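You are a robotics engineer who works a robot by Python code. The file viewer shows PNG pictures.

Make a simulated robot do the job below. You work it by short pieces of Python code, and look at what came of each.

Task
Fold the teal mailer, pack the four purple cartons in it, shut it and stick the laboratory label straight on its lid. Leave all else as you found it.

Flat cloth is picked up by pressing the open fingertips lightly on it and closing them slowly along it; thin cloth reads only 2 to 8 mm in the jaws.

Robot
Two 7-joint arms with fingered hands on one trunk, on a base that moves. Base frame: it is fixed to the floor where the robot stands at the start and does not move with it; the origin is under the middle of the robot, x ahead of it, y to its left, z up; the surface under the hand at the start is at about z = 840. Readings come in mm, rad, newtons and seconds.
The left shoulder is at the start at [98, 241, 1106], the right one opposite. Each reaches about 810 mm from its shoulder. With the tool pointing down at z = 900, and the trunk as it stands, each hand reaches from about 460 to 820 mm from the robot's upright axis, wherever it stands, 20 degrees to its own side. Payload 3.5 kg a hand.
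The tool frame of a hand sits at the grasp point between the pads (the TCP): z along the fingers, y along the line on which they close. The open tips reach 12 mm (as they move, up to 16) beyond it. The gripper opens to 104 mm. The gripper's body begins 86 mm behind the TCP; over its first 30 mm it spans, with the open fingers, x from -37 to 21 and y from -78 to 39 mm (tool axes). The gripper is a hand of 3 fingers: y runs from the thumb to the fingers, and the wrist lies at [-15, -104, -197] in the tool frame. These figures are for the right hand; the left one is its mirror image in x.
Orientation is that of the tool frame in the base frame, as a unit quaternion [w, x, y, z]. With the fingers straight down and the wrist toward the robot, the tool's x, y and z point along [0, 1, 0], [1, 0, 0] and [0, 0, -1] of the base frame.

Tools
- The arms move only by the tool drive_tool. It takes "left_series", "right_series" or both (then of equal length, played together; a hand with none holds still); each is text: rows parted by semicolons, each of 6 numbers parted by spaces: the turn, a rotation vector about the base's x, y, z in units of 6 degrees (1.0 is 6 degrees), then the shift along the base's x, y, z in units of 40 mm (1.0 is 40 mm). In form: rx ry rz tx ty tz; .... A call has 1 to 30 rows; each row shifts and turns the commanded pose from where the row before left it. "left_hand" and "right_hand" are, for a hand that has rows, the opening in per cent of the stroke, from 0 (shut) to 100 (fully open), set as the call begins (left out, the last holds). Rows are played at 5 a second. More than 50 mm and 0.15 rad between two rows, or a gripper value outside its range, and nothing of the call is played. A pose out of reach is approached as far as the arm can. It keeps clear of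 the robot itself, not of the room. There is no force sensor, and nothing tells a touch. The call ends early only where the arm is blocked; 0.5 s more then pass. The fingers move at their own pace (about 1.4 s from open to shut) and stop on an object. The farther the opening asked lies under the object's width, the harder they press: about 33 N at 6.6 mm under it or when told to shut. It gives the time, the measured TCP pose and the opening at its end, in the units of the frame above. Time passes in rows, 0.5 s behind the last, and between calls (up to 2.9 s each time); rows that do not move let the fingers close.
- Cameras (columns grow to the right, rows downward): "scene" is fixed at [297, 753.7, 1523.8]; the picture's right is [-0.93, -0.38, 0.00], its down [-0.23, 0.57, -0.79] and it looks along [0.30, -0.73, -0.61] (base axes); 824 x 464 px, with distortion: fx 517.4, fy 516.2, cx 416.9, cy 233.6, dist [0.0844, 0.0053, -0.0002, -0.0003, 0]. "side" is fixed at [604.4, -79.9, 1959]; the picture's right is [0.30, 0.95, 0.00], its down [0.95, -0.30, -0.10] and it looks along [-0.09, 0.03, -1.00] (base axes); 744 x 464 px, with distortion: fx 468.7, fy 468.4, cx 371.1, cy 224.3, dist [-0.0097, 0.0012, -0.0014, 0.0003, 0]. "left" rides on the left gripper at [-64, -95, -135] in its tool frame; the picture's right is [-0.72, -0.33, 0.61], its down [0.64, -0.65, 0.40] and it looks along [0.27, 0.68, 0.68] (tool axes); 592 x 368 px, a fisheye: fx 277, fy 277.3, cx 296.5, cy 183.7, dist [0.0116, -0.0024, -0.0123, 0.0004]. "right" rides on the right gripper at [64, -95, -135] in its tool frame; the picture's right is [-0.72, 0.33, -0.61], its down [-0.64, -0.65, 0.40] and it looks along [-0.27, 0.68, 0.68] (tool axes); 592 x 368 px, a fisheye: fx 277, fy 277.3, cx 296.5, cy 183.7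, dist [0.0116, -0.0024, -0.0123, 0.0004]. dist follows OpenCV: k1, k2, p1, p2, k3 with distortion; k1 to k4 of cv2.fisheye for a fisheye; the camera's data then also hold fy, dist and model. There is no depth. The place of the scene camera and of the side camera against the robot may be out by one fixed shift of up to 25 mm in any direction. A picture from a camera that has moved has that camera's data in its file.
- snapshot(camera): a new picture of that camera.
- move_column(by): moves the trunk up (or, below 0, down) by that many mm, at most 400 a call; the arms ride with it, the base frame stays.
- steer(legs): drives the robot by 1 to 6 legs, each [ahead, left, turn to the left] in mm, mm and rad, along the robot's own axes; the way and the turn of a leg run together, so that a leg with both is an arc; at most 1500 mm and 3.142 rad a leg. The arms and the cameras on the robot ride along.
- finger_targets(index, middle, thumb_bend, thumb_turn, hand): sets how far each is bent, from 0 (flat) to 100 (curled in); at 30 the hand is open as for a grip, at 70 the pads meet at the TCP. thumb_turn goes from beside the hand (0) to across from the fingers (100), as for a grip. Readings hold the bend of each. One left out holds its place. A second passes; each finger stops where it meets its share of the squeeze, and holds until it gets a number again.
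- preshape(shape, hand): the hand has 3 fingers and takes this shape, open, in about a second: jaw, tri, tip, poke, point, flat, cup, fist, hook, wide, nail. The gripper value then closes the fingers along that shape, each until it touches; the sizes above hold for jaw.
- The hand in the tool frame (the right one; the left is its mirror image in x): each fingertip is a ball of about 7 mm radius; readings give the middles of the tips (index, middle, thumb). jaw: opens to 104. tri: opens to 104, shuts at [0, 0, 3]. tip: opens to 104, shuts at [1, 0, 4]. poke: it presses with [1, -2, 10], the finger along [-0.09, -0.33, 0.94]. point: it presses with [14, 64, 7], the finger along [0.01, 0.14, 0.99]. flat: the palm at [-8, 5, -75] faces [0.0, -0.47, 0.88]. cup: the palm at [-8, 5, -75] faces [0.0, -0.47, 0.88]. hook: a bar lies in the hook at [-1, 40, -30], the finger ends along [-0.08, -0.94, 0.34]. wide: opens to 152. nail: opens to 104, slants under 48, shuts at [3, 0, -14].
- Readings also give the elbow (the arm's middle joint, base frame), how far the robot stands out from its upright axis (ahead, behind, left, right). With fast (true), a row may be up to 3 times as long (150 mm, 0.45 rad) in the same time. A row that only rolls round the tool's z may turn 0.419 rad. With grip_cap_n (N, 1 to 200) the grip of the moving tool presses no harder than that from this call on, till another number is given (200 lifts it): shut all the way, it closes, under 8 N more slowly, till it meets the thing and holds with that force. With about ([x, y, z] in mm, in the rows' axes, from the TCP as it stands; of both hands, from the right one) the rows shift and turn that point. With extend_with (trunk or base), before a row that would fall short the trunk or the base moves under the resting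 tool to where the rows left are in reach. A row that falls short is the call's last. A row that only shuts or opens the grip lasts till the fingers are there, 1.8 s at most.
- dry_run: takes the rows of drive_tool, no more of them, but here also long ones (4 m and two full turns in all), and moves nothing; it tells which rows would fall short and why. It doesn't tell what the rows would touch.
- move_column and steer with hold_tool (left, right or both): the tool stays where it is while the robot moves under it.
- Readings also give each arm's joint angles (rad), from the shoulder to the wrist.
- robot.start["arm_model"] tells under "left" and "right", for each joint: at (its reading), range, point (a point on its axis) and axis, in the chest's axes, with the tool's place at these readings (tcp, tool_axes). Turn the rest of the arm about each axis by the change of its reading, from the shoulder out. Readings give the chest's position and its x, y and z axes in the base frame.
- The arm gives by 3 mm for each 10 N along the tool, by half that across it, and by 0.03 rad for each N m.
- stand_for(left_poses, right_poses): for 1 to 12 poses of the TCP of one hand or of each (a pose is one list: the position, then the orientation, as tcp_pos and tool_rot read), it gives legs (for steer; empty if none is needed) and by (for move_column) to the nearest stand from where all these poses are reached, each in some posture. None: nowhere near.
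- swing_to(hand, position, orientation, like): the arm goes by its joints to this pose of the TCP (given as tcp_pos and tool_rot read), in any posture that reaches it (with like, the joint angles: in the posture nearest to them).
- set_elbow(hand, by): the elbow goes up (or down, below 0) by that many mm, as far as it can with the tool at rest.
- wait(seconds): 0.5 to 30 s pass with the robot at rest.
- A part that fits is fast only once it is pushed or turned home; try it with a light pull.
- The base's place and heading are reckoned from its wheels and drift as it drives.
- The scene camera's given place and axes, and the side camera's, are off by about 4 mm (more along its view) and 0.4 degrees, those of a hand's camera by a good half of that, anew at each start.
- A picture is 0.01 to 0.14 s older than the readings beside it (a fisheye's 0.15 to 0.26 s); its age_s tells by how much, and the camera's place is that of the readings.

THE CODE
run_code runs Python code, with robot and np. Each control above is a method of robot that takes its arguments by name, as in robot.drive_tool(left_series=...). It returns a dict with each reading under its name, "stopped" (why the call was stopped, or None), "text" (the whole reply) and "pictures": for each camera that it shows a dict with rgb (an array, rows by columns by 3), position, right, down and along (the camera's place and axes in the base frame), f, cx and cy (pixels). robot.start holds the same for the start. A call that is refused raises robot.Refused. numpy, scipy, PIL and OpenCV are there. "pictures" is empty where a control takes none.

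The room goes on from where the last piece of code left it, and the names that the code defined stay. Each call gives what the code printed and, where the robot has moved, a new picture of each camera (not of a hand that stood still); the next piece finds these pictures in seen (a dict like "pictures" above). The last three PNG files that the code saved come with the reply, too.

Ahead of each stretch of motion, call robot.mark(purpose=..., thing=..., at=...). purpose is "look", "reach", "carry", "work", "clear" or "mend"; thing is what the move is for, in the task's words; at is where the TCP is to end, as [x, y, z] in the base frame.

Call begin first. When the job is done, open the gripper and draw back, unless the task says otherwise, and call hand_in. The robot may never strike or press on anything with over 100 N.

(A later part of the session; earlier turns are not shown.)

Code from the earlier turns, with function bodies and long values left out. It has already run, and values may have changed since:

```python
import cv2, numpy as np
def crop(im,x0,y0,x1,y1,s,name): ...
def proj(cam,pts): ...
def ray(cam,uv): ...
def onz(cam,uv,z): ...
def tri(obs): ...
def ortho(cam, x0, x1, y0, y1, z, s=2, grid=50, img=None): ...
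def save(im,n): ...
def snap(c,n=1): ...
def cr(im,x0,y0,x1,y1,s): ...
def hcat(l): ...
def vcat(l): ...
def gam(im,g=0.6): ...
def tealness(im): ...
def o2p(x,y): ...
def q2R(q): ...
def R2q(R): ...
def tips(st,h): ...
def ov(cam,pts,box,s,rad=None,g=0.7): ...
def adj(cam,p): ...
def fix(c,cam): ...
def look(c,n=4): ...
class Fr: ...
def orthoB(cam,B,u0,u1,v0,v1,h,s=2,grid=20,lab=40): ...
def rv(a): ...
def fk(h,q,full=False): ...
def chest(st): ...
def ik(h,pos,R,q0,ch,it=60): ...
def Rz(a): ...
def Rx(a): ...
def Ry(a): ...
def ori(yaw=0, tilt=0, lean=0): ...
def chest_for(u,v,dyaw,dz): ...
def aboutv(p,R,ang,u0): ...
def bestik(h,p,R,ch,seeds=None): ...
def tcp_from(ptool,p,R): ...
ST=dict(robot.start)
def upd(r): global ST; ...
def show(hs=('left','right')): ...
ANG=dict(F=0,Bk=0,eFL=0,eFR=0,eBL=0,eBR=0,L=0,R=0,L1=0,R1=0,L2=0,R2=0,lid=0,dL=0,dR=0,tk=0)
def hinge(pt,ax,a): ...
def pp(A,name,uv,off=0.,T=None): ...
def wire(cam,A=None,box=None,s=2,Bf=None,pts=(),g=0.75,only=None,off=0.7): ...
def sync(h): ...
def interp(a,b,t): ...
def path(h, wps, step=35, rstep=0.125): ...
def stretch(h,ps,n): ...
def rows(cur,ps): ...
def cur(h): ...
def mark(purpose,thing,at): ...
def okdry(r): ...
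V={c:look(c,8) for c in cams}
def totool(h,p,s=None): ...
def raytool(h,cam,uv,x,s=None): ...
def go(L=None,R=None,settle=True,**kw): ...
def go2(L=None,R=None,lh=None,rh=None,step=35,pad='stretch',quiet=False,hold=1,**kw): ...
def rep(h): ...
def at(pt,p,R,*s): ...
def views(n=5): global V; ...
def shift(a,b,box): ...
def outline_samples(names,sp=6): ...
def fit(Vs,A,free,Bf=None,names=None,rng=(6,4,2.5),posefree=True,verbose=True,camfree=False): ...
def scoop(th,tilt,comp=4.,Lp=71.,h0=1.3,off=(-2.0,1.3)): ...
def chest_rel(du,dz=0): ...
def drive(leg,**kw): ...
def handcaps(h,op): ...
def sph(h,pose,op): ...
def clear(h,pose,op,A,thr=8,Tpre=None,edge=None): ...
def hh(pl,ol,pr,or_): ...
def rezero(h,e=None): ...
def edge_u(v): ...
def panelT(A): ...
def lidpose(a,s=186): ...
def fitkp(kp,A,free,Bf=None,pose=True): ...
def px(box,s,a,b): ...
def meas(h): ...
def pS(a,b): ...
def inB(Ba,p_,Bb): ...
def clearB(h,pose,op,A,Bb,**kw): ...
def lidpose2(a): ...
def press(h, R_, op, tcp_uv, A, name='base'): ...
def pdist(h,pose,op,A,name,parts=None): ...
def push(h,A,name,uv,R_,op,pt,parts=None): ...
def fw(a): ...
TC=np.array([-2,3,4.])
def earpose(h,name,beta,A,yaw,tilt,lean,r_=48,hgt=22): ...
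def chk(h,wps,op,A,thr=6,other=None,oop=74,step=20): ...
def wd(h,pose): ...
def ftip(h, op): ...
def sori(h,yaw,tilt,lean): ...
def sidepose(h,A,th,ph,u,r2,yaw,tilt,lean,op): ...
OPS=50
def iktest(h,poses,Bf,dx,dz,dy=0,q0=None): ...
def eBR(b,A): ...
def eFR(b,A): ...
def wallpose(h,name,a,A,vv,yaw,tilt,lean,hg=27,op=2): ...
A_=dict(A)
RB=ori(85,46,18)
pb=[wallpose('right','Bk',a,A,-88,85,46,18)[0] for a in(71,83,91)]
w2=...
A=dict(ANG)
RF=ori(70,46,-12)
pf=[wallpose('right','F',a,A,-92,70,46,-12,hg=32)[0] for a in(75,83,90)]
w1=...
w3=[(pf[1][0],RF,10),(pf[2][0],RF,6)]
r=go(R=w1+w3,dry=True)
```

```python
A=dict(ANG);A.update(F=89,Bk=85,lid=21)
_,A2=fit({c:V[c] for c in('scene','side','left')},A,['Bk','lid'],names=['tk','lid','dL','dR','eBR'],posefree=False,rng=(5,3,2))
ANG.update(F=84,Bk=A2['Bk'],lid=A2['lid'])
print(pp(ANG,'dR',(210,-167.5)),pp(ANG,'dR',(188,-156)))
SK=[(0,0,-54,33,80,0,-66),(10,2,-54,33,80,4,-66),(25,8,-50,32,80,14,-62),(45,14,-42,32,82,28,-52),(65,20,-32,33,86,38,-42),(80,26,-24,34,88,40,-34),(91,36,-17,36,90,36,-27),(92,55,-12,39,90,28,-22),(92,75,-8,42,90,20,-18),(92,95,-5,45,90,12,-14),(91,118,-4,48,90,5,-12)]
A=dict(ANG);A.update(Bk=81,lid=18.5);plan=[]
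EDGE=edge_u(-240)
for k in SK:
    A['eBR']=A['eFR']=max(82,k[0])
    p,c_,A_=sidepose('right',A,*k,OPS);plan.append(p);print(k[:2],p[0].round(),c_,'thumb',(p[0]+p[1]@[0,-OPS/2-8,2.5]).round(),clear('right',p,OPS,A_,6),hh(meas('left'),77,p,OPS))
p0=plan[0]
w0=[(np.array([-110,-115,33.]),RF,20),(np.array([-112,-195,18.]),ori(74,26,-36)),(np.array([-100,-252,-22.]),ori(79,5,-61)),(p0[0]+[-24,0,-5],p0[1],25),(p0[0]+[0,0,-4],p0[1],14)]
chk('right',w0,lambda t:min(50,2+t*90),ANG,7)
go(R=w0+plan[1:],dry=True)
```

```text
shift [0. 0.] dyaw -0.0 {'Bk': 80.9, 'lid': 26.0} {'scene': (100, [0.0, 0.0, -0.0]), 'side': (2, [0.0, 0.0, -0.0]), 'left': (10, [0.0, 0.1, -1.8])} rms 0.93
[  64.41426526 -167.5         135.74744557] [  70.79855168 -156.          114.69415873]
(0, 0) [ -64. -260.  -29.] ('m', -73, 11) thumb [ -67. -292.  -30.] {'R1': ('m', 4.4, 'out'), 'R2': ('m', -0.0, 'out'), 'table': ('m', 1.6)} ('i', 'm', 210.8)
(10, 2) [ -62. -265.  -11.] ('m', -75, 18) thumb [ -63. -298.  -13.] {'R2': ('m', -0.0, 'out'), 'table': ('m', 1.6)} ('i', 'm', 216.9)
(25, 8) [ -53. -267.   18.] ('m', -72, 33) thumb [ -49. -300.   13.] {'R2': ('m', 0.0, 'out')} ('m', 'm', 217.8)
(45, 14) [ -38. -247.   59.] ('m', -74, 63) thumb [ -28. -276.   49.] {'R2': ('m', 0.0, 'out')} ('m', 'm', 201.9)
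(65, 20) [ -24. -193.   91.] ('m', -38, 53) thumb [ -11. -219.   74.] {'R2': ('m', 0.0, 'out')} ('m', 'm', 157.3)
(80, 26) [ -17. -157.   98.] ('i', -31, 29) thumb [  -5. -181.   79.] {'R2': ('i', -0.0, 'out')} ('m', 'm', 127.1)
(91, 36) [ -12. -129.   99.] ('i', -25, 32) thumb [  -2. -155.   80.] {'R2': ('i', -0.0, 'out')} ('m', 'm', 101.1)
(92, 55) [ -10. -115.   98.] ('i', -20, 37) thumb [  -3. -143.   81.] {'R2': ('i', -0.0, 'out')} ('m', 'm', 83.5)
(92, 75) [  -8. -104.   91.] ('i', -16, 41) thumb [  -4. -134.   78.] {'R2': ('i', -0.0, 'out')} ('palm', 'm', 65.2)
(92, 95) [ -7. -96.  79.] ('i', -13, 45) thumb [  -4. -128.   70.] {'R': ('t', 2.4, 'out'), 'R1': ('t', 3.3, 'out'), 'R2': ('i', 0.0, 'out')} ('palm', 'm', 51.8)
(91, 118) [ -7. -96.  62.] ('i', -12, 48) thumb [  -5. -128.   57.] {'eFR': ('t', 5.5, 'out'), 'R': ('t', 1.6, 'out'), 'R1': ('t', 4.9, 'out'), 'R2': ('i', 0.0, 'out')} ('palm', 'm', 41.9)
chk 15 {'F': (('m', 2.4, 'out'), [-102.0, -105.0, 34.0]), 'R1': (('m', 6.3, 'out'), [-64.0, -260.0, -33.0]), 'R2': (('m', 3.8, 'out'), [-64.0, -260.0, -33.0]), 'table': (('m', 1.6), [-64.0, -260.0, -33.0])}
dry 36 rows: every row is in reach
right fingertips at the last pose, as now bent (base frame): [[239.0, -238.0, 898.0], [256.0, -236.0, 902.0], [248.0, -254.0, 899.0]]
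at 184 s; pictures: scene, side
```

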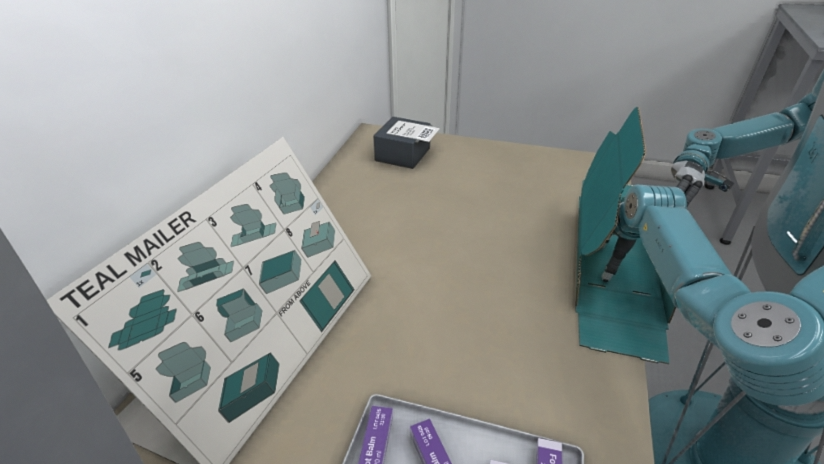

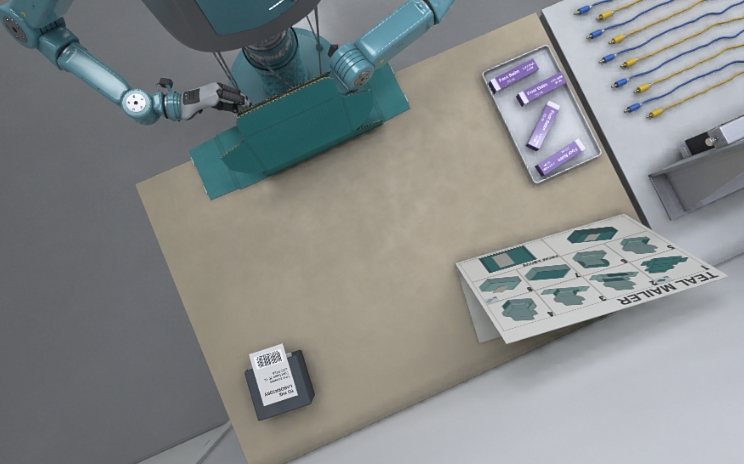

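```python
SK[0]=(0,0,-58,35,80,0,-68);SK[1]=(10,2,-58,35,80,4,-68)
A=dict(ANG);A.update(Bk=81,lid=18.5);plan=[]
for k in SK:
    A['eBR']=A['eFR']=max(82,k[0]);plan.append(sidepose('right',A,*k,OPS)[0])
p0=plan[0]
w0=[(np.array([-112,-112,33.]),RF,20),(np.array([-114,-195,18.]),ori(74,26,-36)),(np.array([-102,-252,-22.]),ori(79,5,-62)),(p0[0]+[-22,0,-5],p0[1],25),(p0[0]+[0,0,-4],p0[1],14)]
chk('right',w0,lambda t:min(50,2+t*90),ANG,7)
pc,Rc_=cur('left');Q=Ry(6.0);piv=np.array([28.,44,pc[2]-4]);
pl2=(piv+Q@(pc-piv),Q@Rc_);print(pc,pl2[0],(pl2[0]+pl2[1]@[15,-104,-197])-(pc+Rc_@[15,-104,-197]))
mark('reach','right side wall of the teal mailer',p0[0])
go(L=[pl2],R=w0,rh=48)
views(3)
A=dict(ANG);A.update(Bk=81,lid=18.5,F=84)
save(vcat([hcat([wire(V['scene'],A,(520,80,720,380),2),wire(V['right'],A,None,1.5)]),wire(V['left'],A,(0,0,450,200),3,pts=tips(ST,'right'))]),'a.png')
```

```text
chk 16 {'F': (('m', 3.4, 'out'), [-103.0, -104.0, 34.0]), 'R2': (('m', 3.9, 'out'), [-68.0, -262.0, -30.0]), 'table': (('m', 5.9), [-68.0, -262.0, -30.0])}
[28.         44.          5.49551598] [28.41811385 44.          5.47360356] [21.15841633  0.          1.88439398]
left err [ 1.5 -1.2  7.2] [-1.  -0.4  0.3] fkerr [ 1.5 -0.1  9. ] ft [[-5.7, 46.8, 4.2], [11.7, 47.1, 3.8], [0.1, -47.7, 3.4]]
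left tcp [29.9 42.8 12.7] open 78.9 tips [[30.5, -4.3, 8.4], [47.7, -2.4, 9.8], [24.2, 90.1, 9.0]] q [1.101, 0.606, -1.389, 1.911, 1.126, -0.92, -0.201]
right err [-0.1  1.2  0.5] [ 0.   0.  -0.1] fkerr [-1.2 -0.1 -0.3] ft [[5.7, 32.3, 4.3], [-11.5, 32.1, 3.2], [0.8, -32.9, 2.7]]
right tcp [ -68.  -260.4  -29. ] open 48.9 tips [[-60.5, -228.9, -35.9], [-55.2, -230.0, -19.5], [-71.6, -293.1, -30.8]] q [-0.724, 0.232, 0.271, 2.108, 1.777, -0.613, -2.922]
at 189 s; pictures: scene, right, left, side, a.png
```

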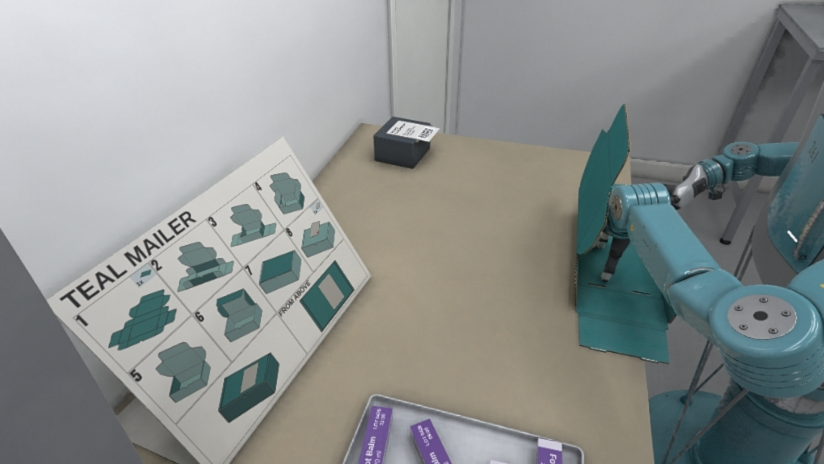

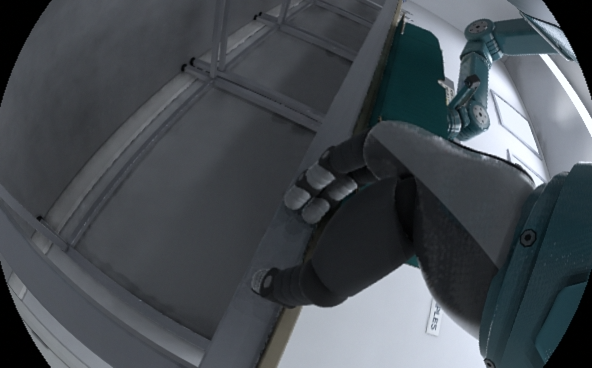

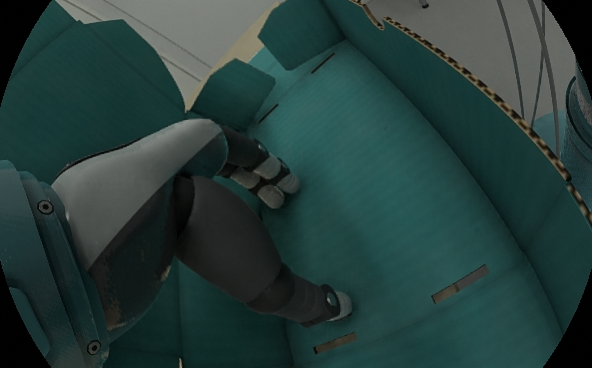

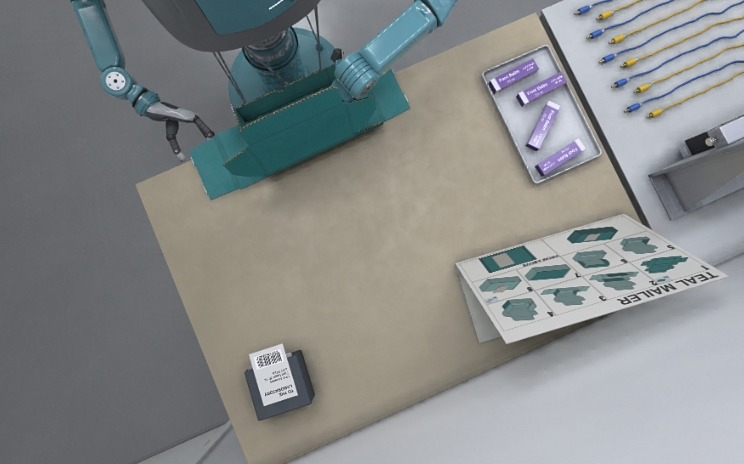

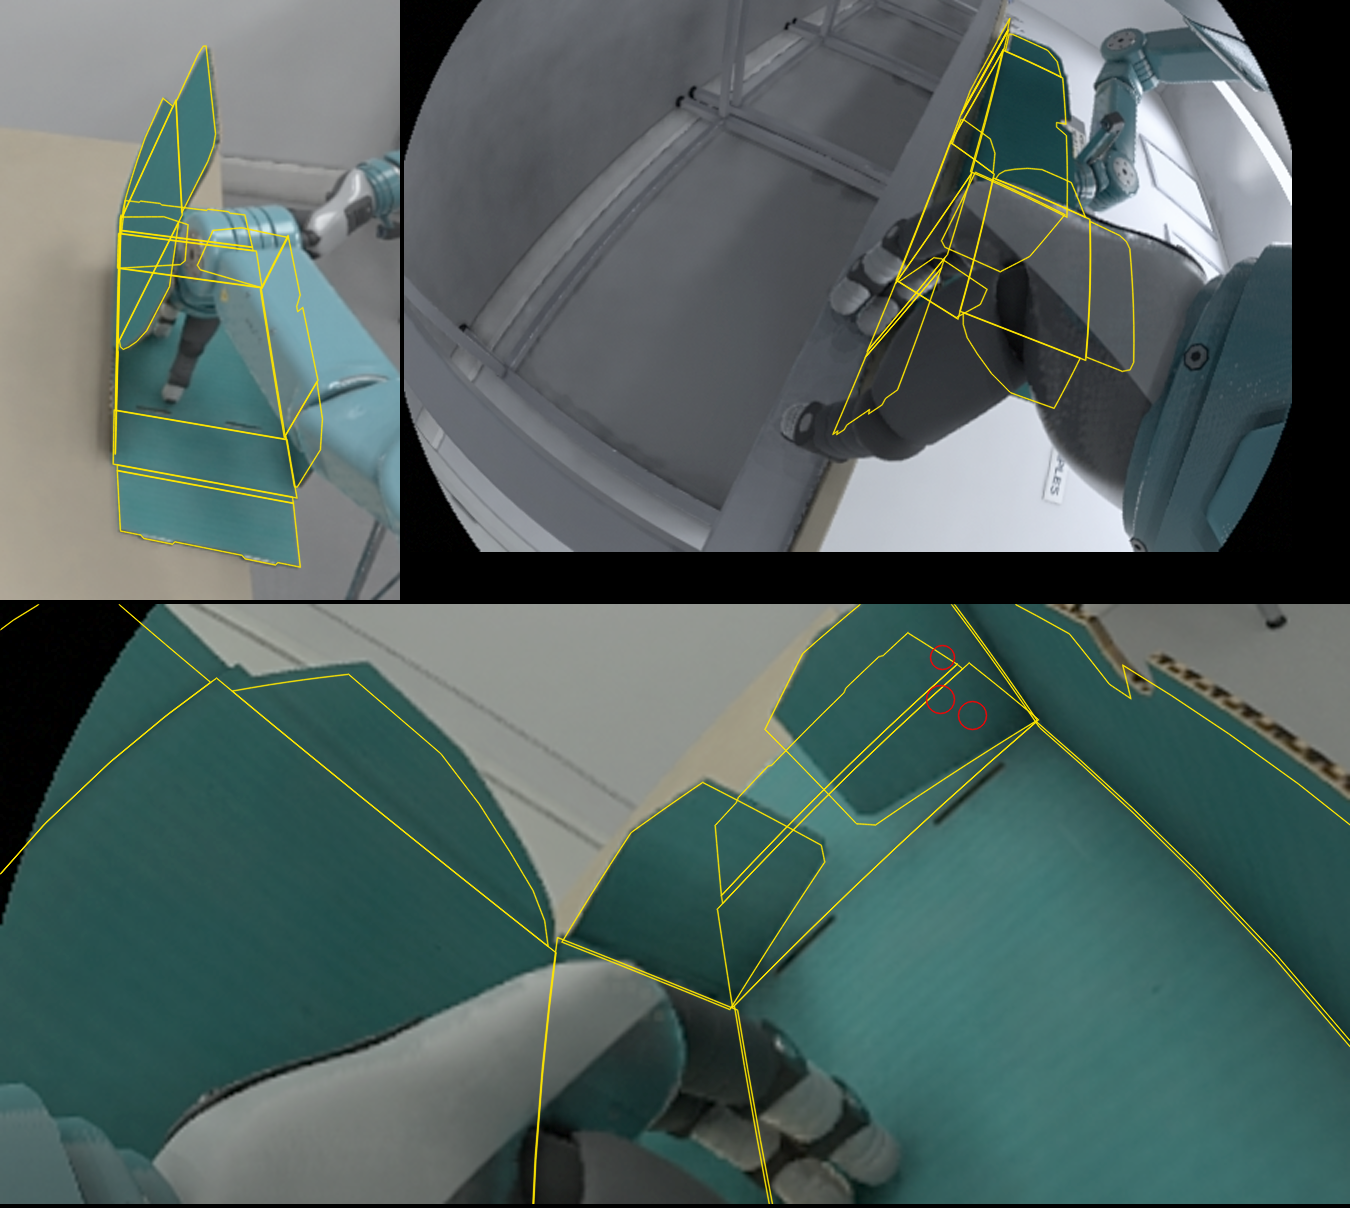

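```python
ANG.update(Bk=81,lid=19,F=80)
pc,Rc_=cur('left');Q=Ry(1.0);piv=np.array([28.,44,pc[2]-4]);pl3=(piv+Q@(pc-piv),Q@Rc_)
w=[p+(18,) for p in plan[1:5]]
mark('work','right side wall of the teal mailer: fold it up',w[-1][0])
go(L=[pl3],R=w)
views(3)
A=dict(ANG);A.update(R=65,R1=10,R2=10)
save(vcat([hcat([wire(V['side'],A,(160,30,330,230),3),wire(V['right'],A,None,1.5)]),wire(V['left'],A,(0,0,450,200),3,pts=tips(ST,'right'))]),'a.png')
```

```text
left err [ 1.5 -0.7  7.3] [-1.2 -0.6  0.7] fkerr [0.8 0.9 8.1] ft [[-5.7, 46.8, 4.2], [11.7, 47.1, 3.8], [0.1, -47.2, 2.6]]
left tcp [30.  43.3 12.8] open 78.9 tips [[30.7, -3.9, 8.7], [48.0, -1.8, 9.9], [24.0, 90.1, 9.8]] q [1.101, 0.607, -1.386, 1.902, 1.15, -0.922, -0.211]
right err [ 0.5  0.8 -1.6] [ 0.1 -0.1 -0.2] fkerr [-1.2  0.9  0. ] ft [[5.7, 32.3, 4.3], [-10.7, 31.3, 4.2], [0.8, -32.9, 2.7]]
right tcp [ -23.9 -192.3   88.9] open 49.2 tips [[-37.1, -163.2, 97.4], [-24.7, -165.0, 108.0], [-11.3, -217.5, 71.7]] q [-0.234, 0.86, 0.105, 2.049, 2.168, -1.068, -2.171]
at 192 s; pictures: scene, right, side, a.png
```

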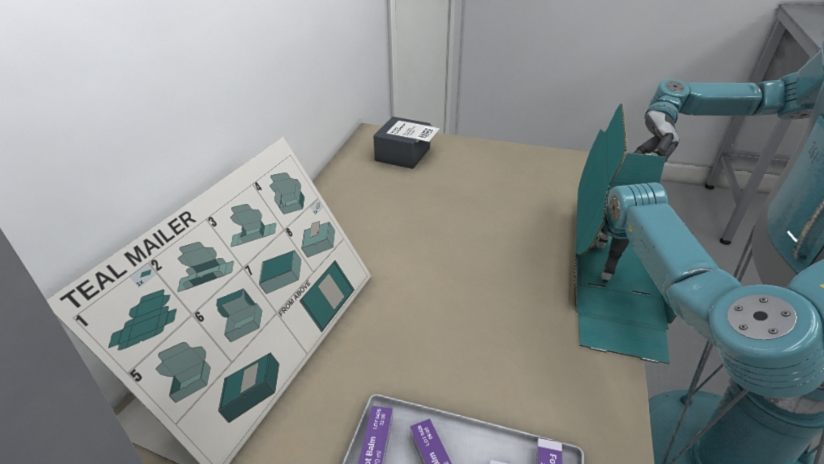

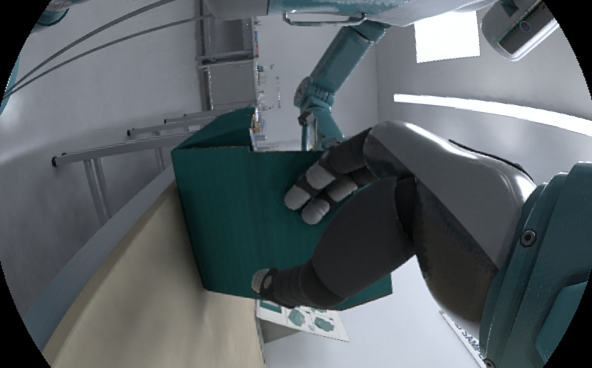

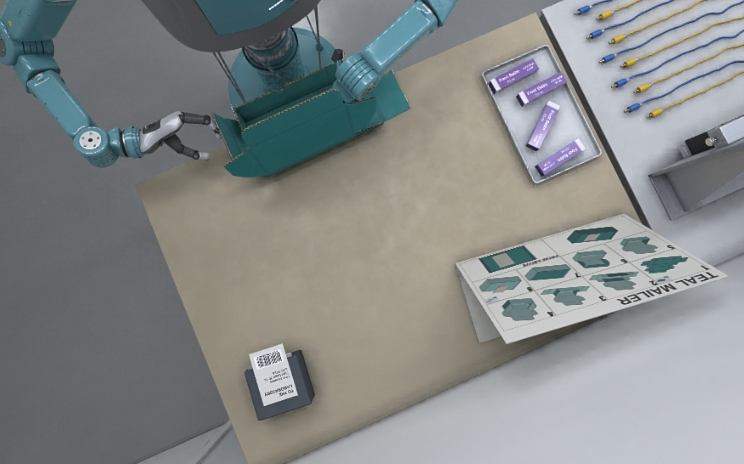

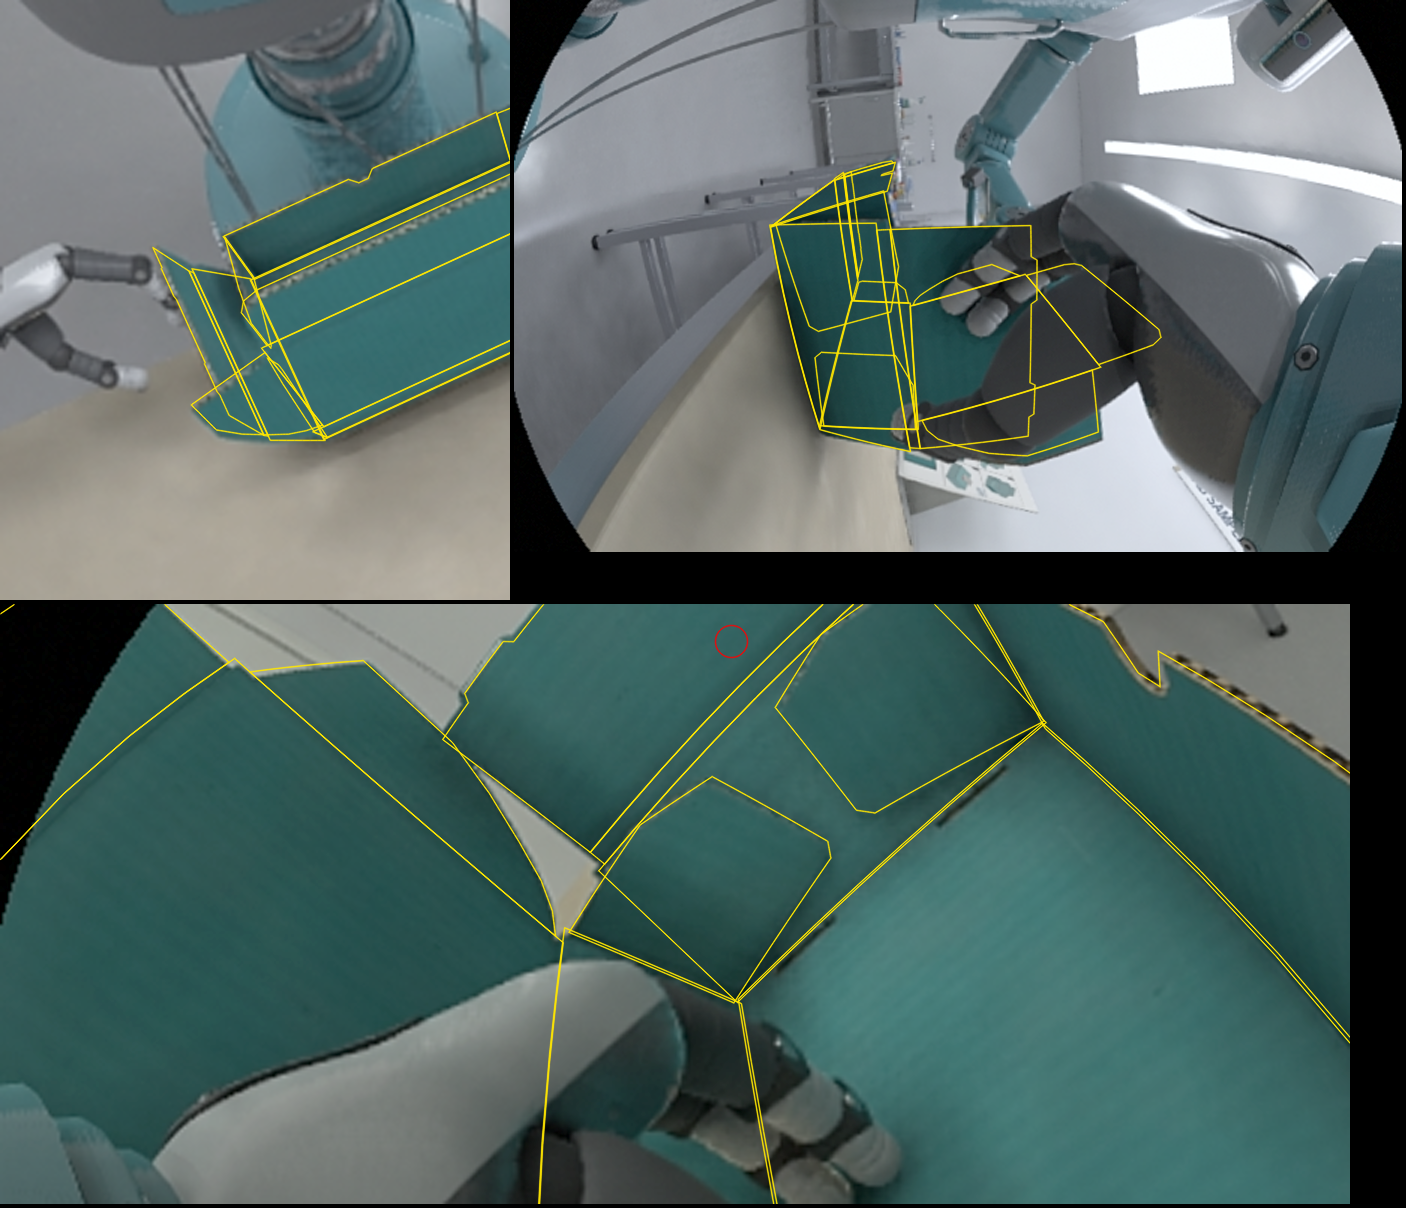

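```python
w=[p+(12,) for p in plan[5:]]
mark('work','right side wall of the teal mailer: roll it over the ears',w[-1][0])
go(R=w)
views(3)
A=dict(ANG);A.update(R=91,R1=59,R2=59,eBR=91,eFR=91)
save(vcat([hcat([wire(V['side'],A,(160,30,330,230),3),wire(V['right'],A,None,1.5)]),wire(V['left'],A,(0,0,450,200),3,pts=tips(ST,'right'))]),'a.png')
```

```text
right err [0.5 2.9 3.7] [ 0.3 -0.1 -0.3] fkerr [0.4 3.1 2.3] ft [[6.5, 33.0, 4.3], [-10.2, 32.7, 3.6], [0.8, -32.9, 2.7]]
right tcp [ -6.1 -92.9  66. ] open 51.0 tips [[-12.0, -59.6, 63.5], [4.2, -60.1, 67.6], [-5.9, -125.4, 60.2]] q [0.59, 0.815, -0.709, 2.222, 1.25, -1.164, -0.691]
at 195 s; pictures: scene, right, left, side, a.png
```

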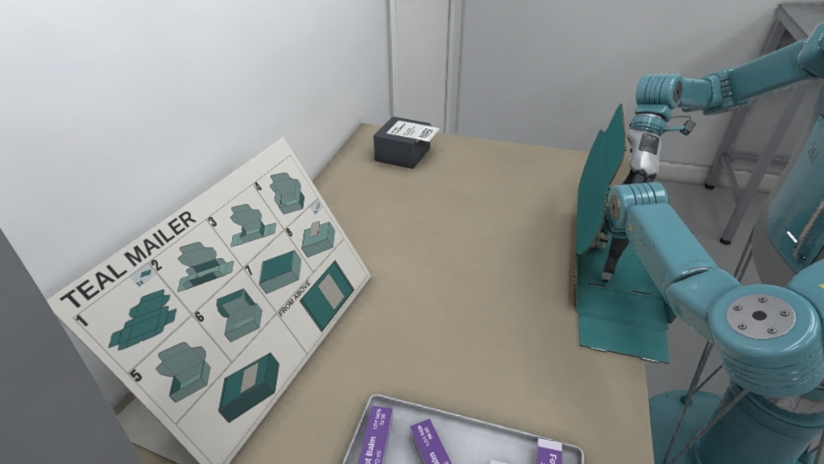

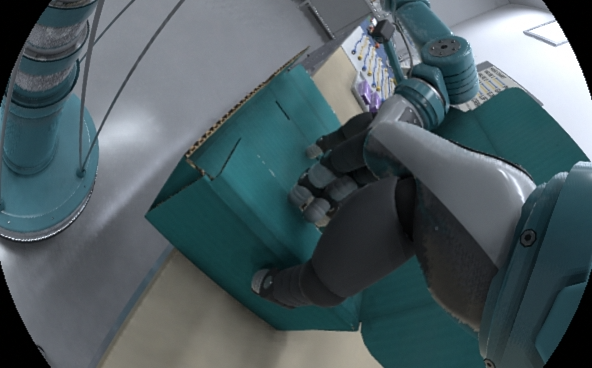

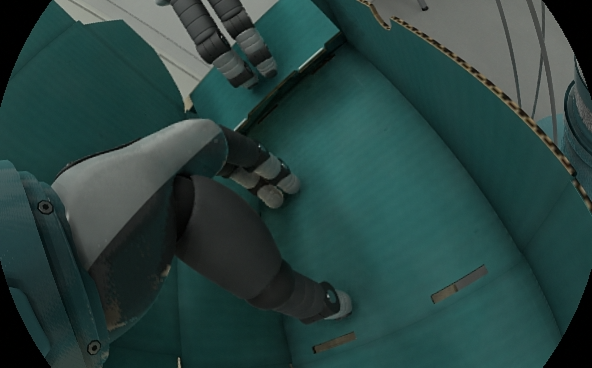

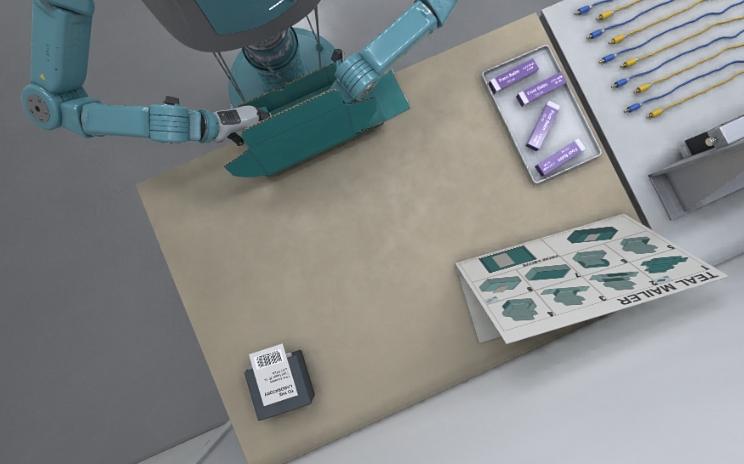

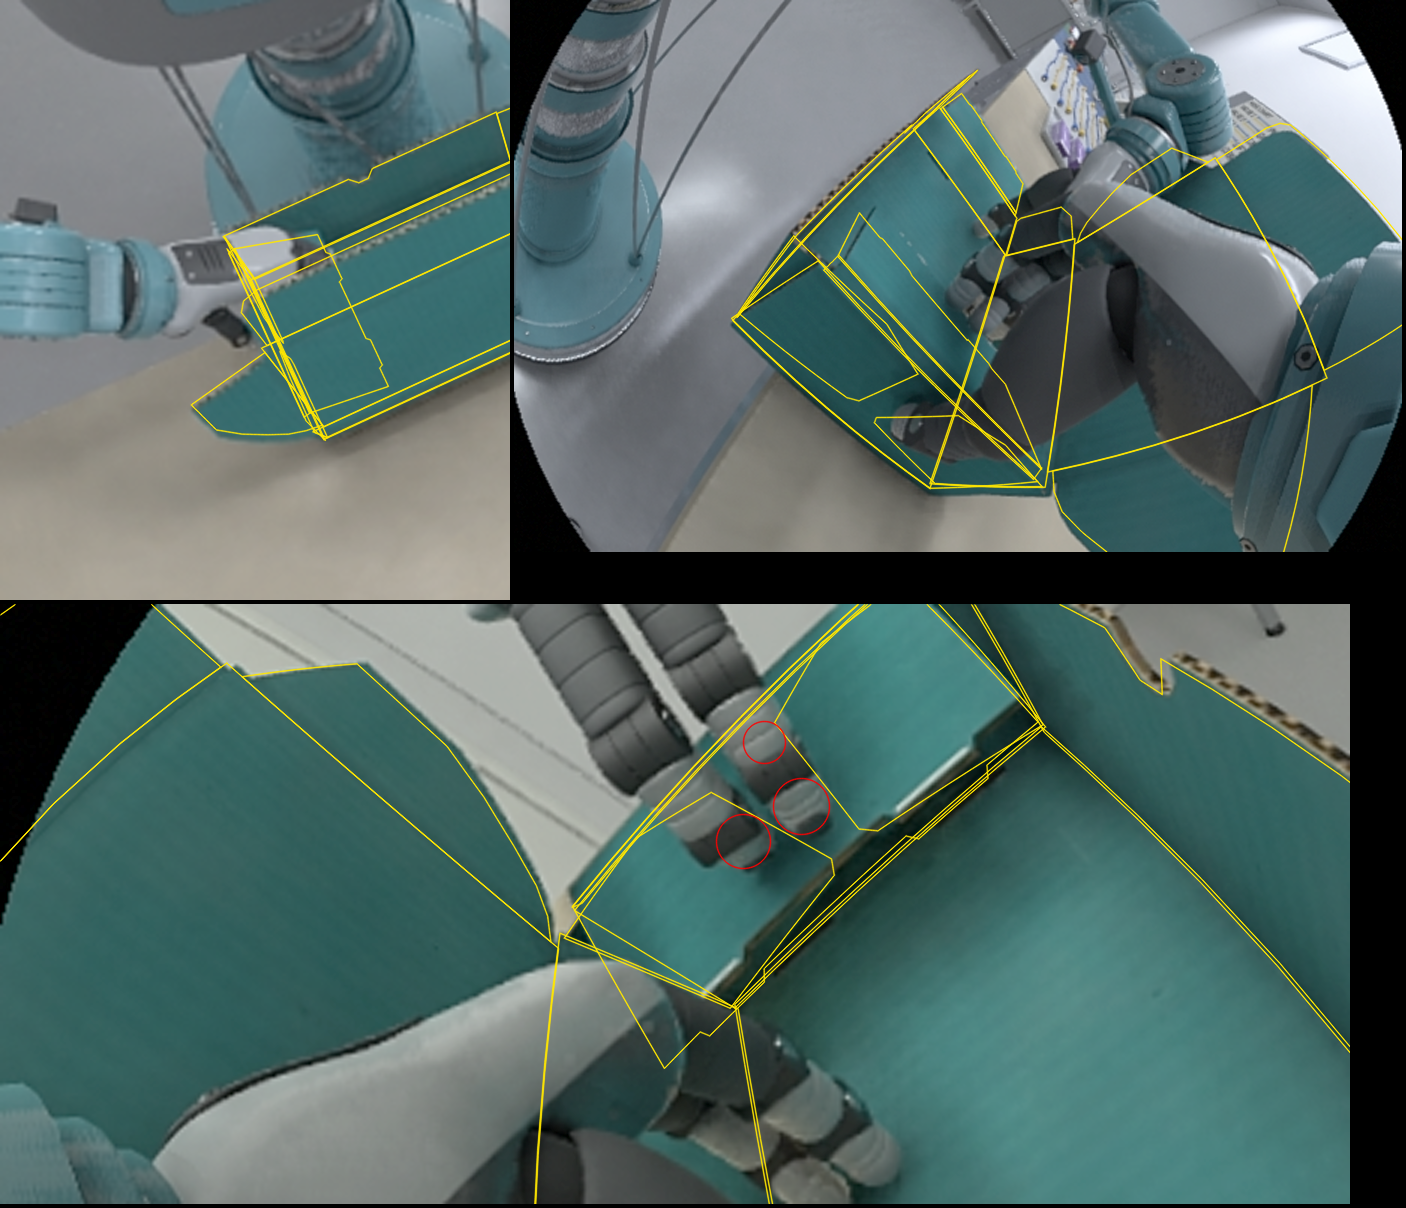

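```python
views(6)
save(hcat([gam(cr(V['right']['rgb'],135,100,300,260,5),.7),gam(cr(V['left']['rgb'],160,0,360,150,4),.7)]),'a.png')
save(gam(cr(V['right']['rgb'],240,230,400,368,6),.6),'b.png')
```

```text
at 195 s; pictures: a.png, b.png
```

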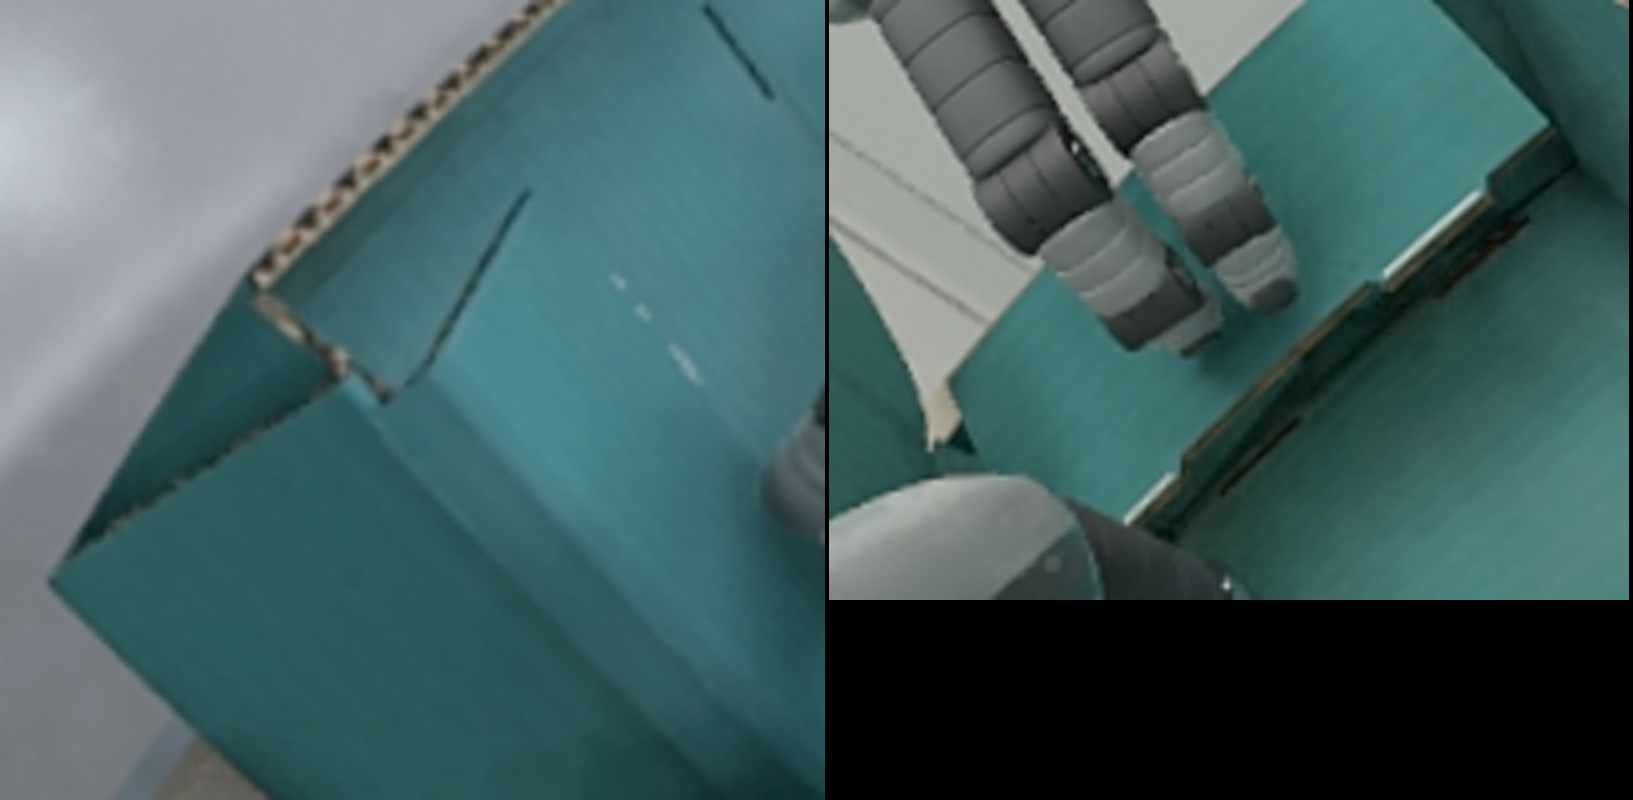

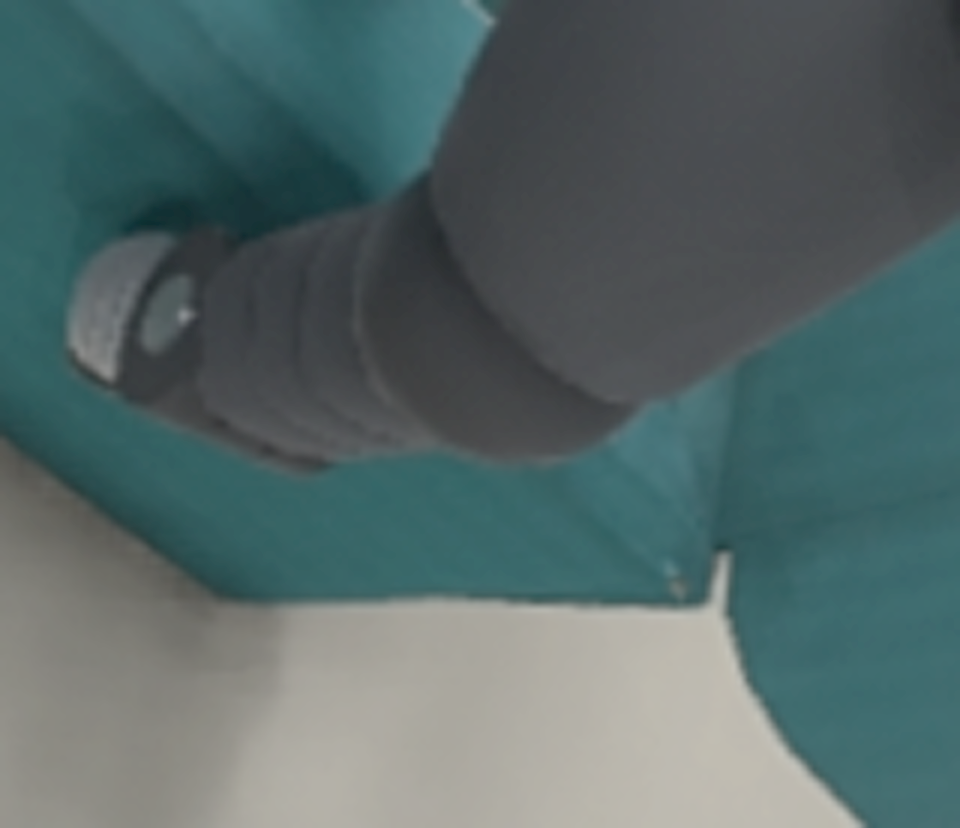

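```python
A=dict(ANG);A.update(R=91,R1=50,R2=55,eBR=91,eFR=91)
kp=[('right','R',(-73.5,-188.5),(203,177)),('right','R2',(-70,-195.5),(222,173.5)),('right','R2',(-67,-264),(240.3,137.5)),('left','R2',(-67,-264),(341.3,32.5)),('left','R2',(70,-195.5),(190,96)),('right','F',(-143.5,-114.5),(185.5,157)),('left','R2',(-25,-264),(295.5,71.5)),('left','R2',(25,-264),(248.5,115.5))]
_,A2=fitkp(kp,A,['R','R1','R2','F'],pose=False)
_,A3=fitkp(kp,A,['R','R1','R2','F'],pose=True)
print(pp(A2,'R2',(0,-195.5)),pp(A2,'R2',(0,-264)),pdist('right',meas('right'),51,A2,'R2',['i','m']),pdist('right',meas('right'),51,A2,'R',['t']))
save(hcat([wire(V['right'],A2,(135,100,300,260),5,only=['R','R1','R2','F','eFR']),wire(V['left'],A2,(160,0,360,150),4,only=['R','R1','R2','F','eFR','eBR'])]),'a.png')
```

```text
shift [ 0. -0.] dyaw 0.12 {'R': 90.3, 'R1': 40.3, 'R2': 74.2, 'F': 79.8} [-2.0, -1.1, -5.3, -1.8, -4.1, -0.0, -1.4, -0.1, -1.7, 2.2, 1.0, -1.3, -0.3, -0.1, -0.9, 1.4]
shift [-0.4  0. ] dyaw 0.75 {'R': 91.4, 'R1': 34.4, 'R2': 79.2, 'F': 79.1} [-0.3, -0.4, -3.7, -0.8, -3.8, 0.0, -1.7, -0.1, -2.6, 3.5, 0.0, -0.0, -0.4, 0.2, -1.1, 2.2]
[   0.         -112.51800841   78.31267342] [  0.         -50.34464741  49.55987908] (np.float64(-0.6980041201767975), 'i', array([ -11.64886714, -249.14104327])) (np.float64(1.4142253105765281), 't', array([  -5.132743  , -175.95929315]))
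at 195 s; pictures: a.png
```

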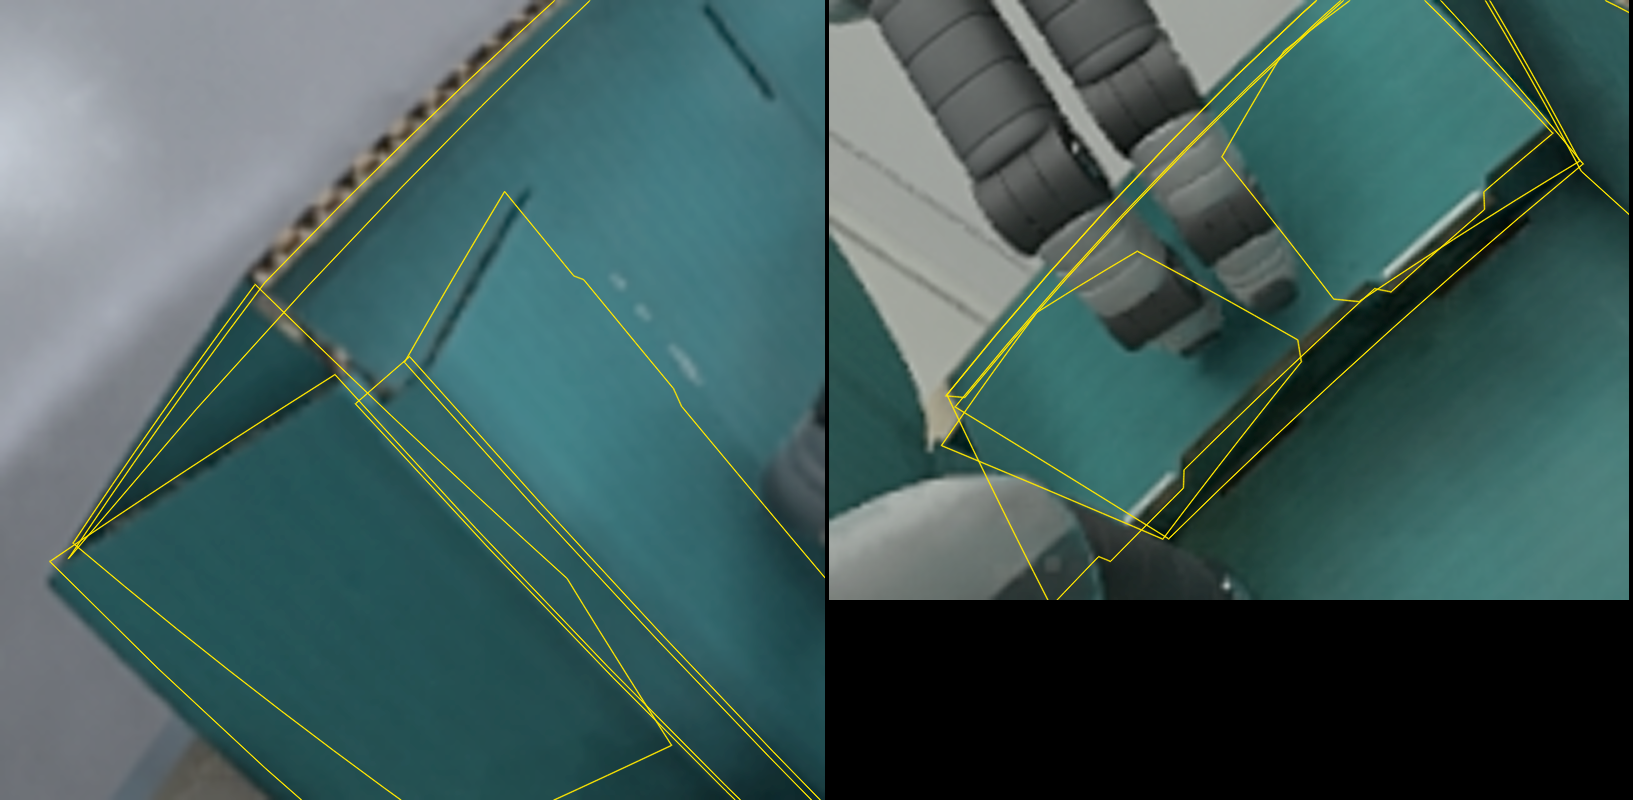

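```python
mark('work','right inner wall of the teal mailer: press it out against the ears',(-3,-115,31))
r=go(R=[(np.array([-5,-101.5,48.]),ori(90,3,-11),7)],rh=36,hold=0,grip_cap_n=16)
if ST['right_opening']<43:
    r=go(R=[(np.array([-4,-108.5,37.]),ori(90,1,-10),7)],rh=21,hold=1)
views(4)
A=dict(A2);A.update(R=90,R1=45,R2=115)
save(hcat([wire(V['right'],A,(100,60,380,368),2.5,only=['R','R1','R2','F','eFR']),wire(V['left'],A,(160,0,420,170),3.5,only=['R','R1','R2','F','eFR','eBR','Bk'])]),'a.png')
```

```text
right err [-1.8  2.4  3.9] [ 0.4 -0.4 -0.1] fkerr [-1.6  3.3  3.1] ft [[6.7, 31.3, 3.9], [-11.0, 30.3, 4.5], [-0.5, -26.9, 3.2]]
right tcp [ -6.8 -99.1  51.9] open 44.5 tips [[-12.9, -67.6, 48.6], [4.6, -68.6, 51.4], [-5.5, -125.7, 47.3]] q [0.585, 0.812, -0.73, 2.201, 1.222, -1.175, -0.693]
at 196 s; pictures: scene, right, side, a.png
```

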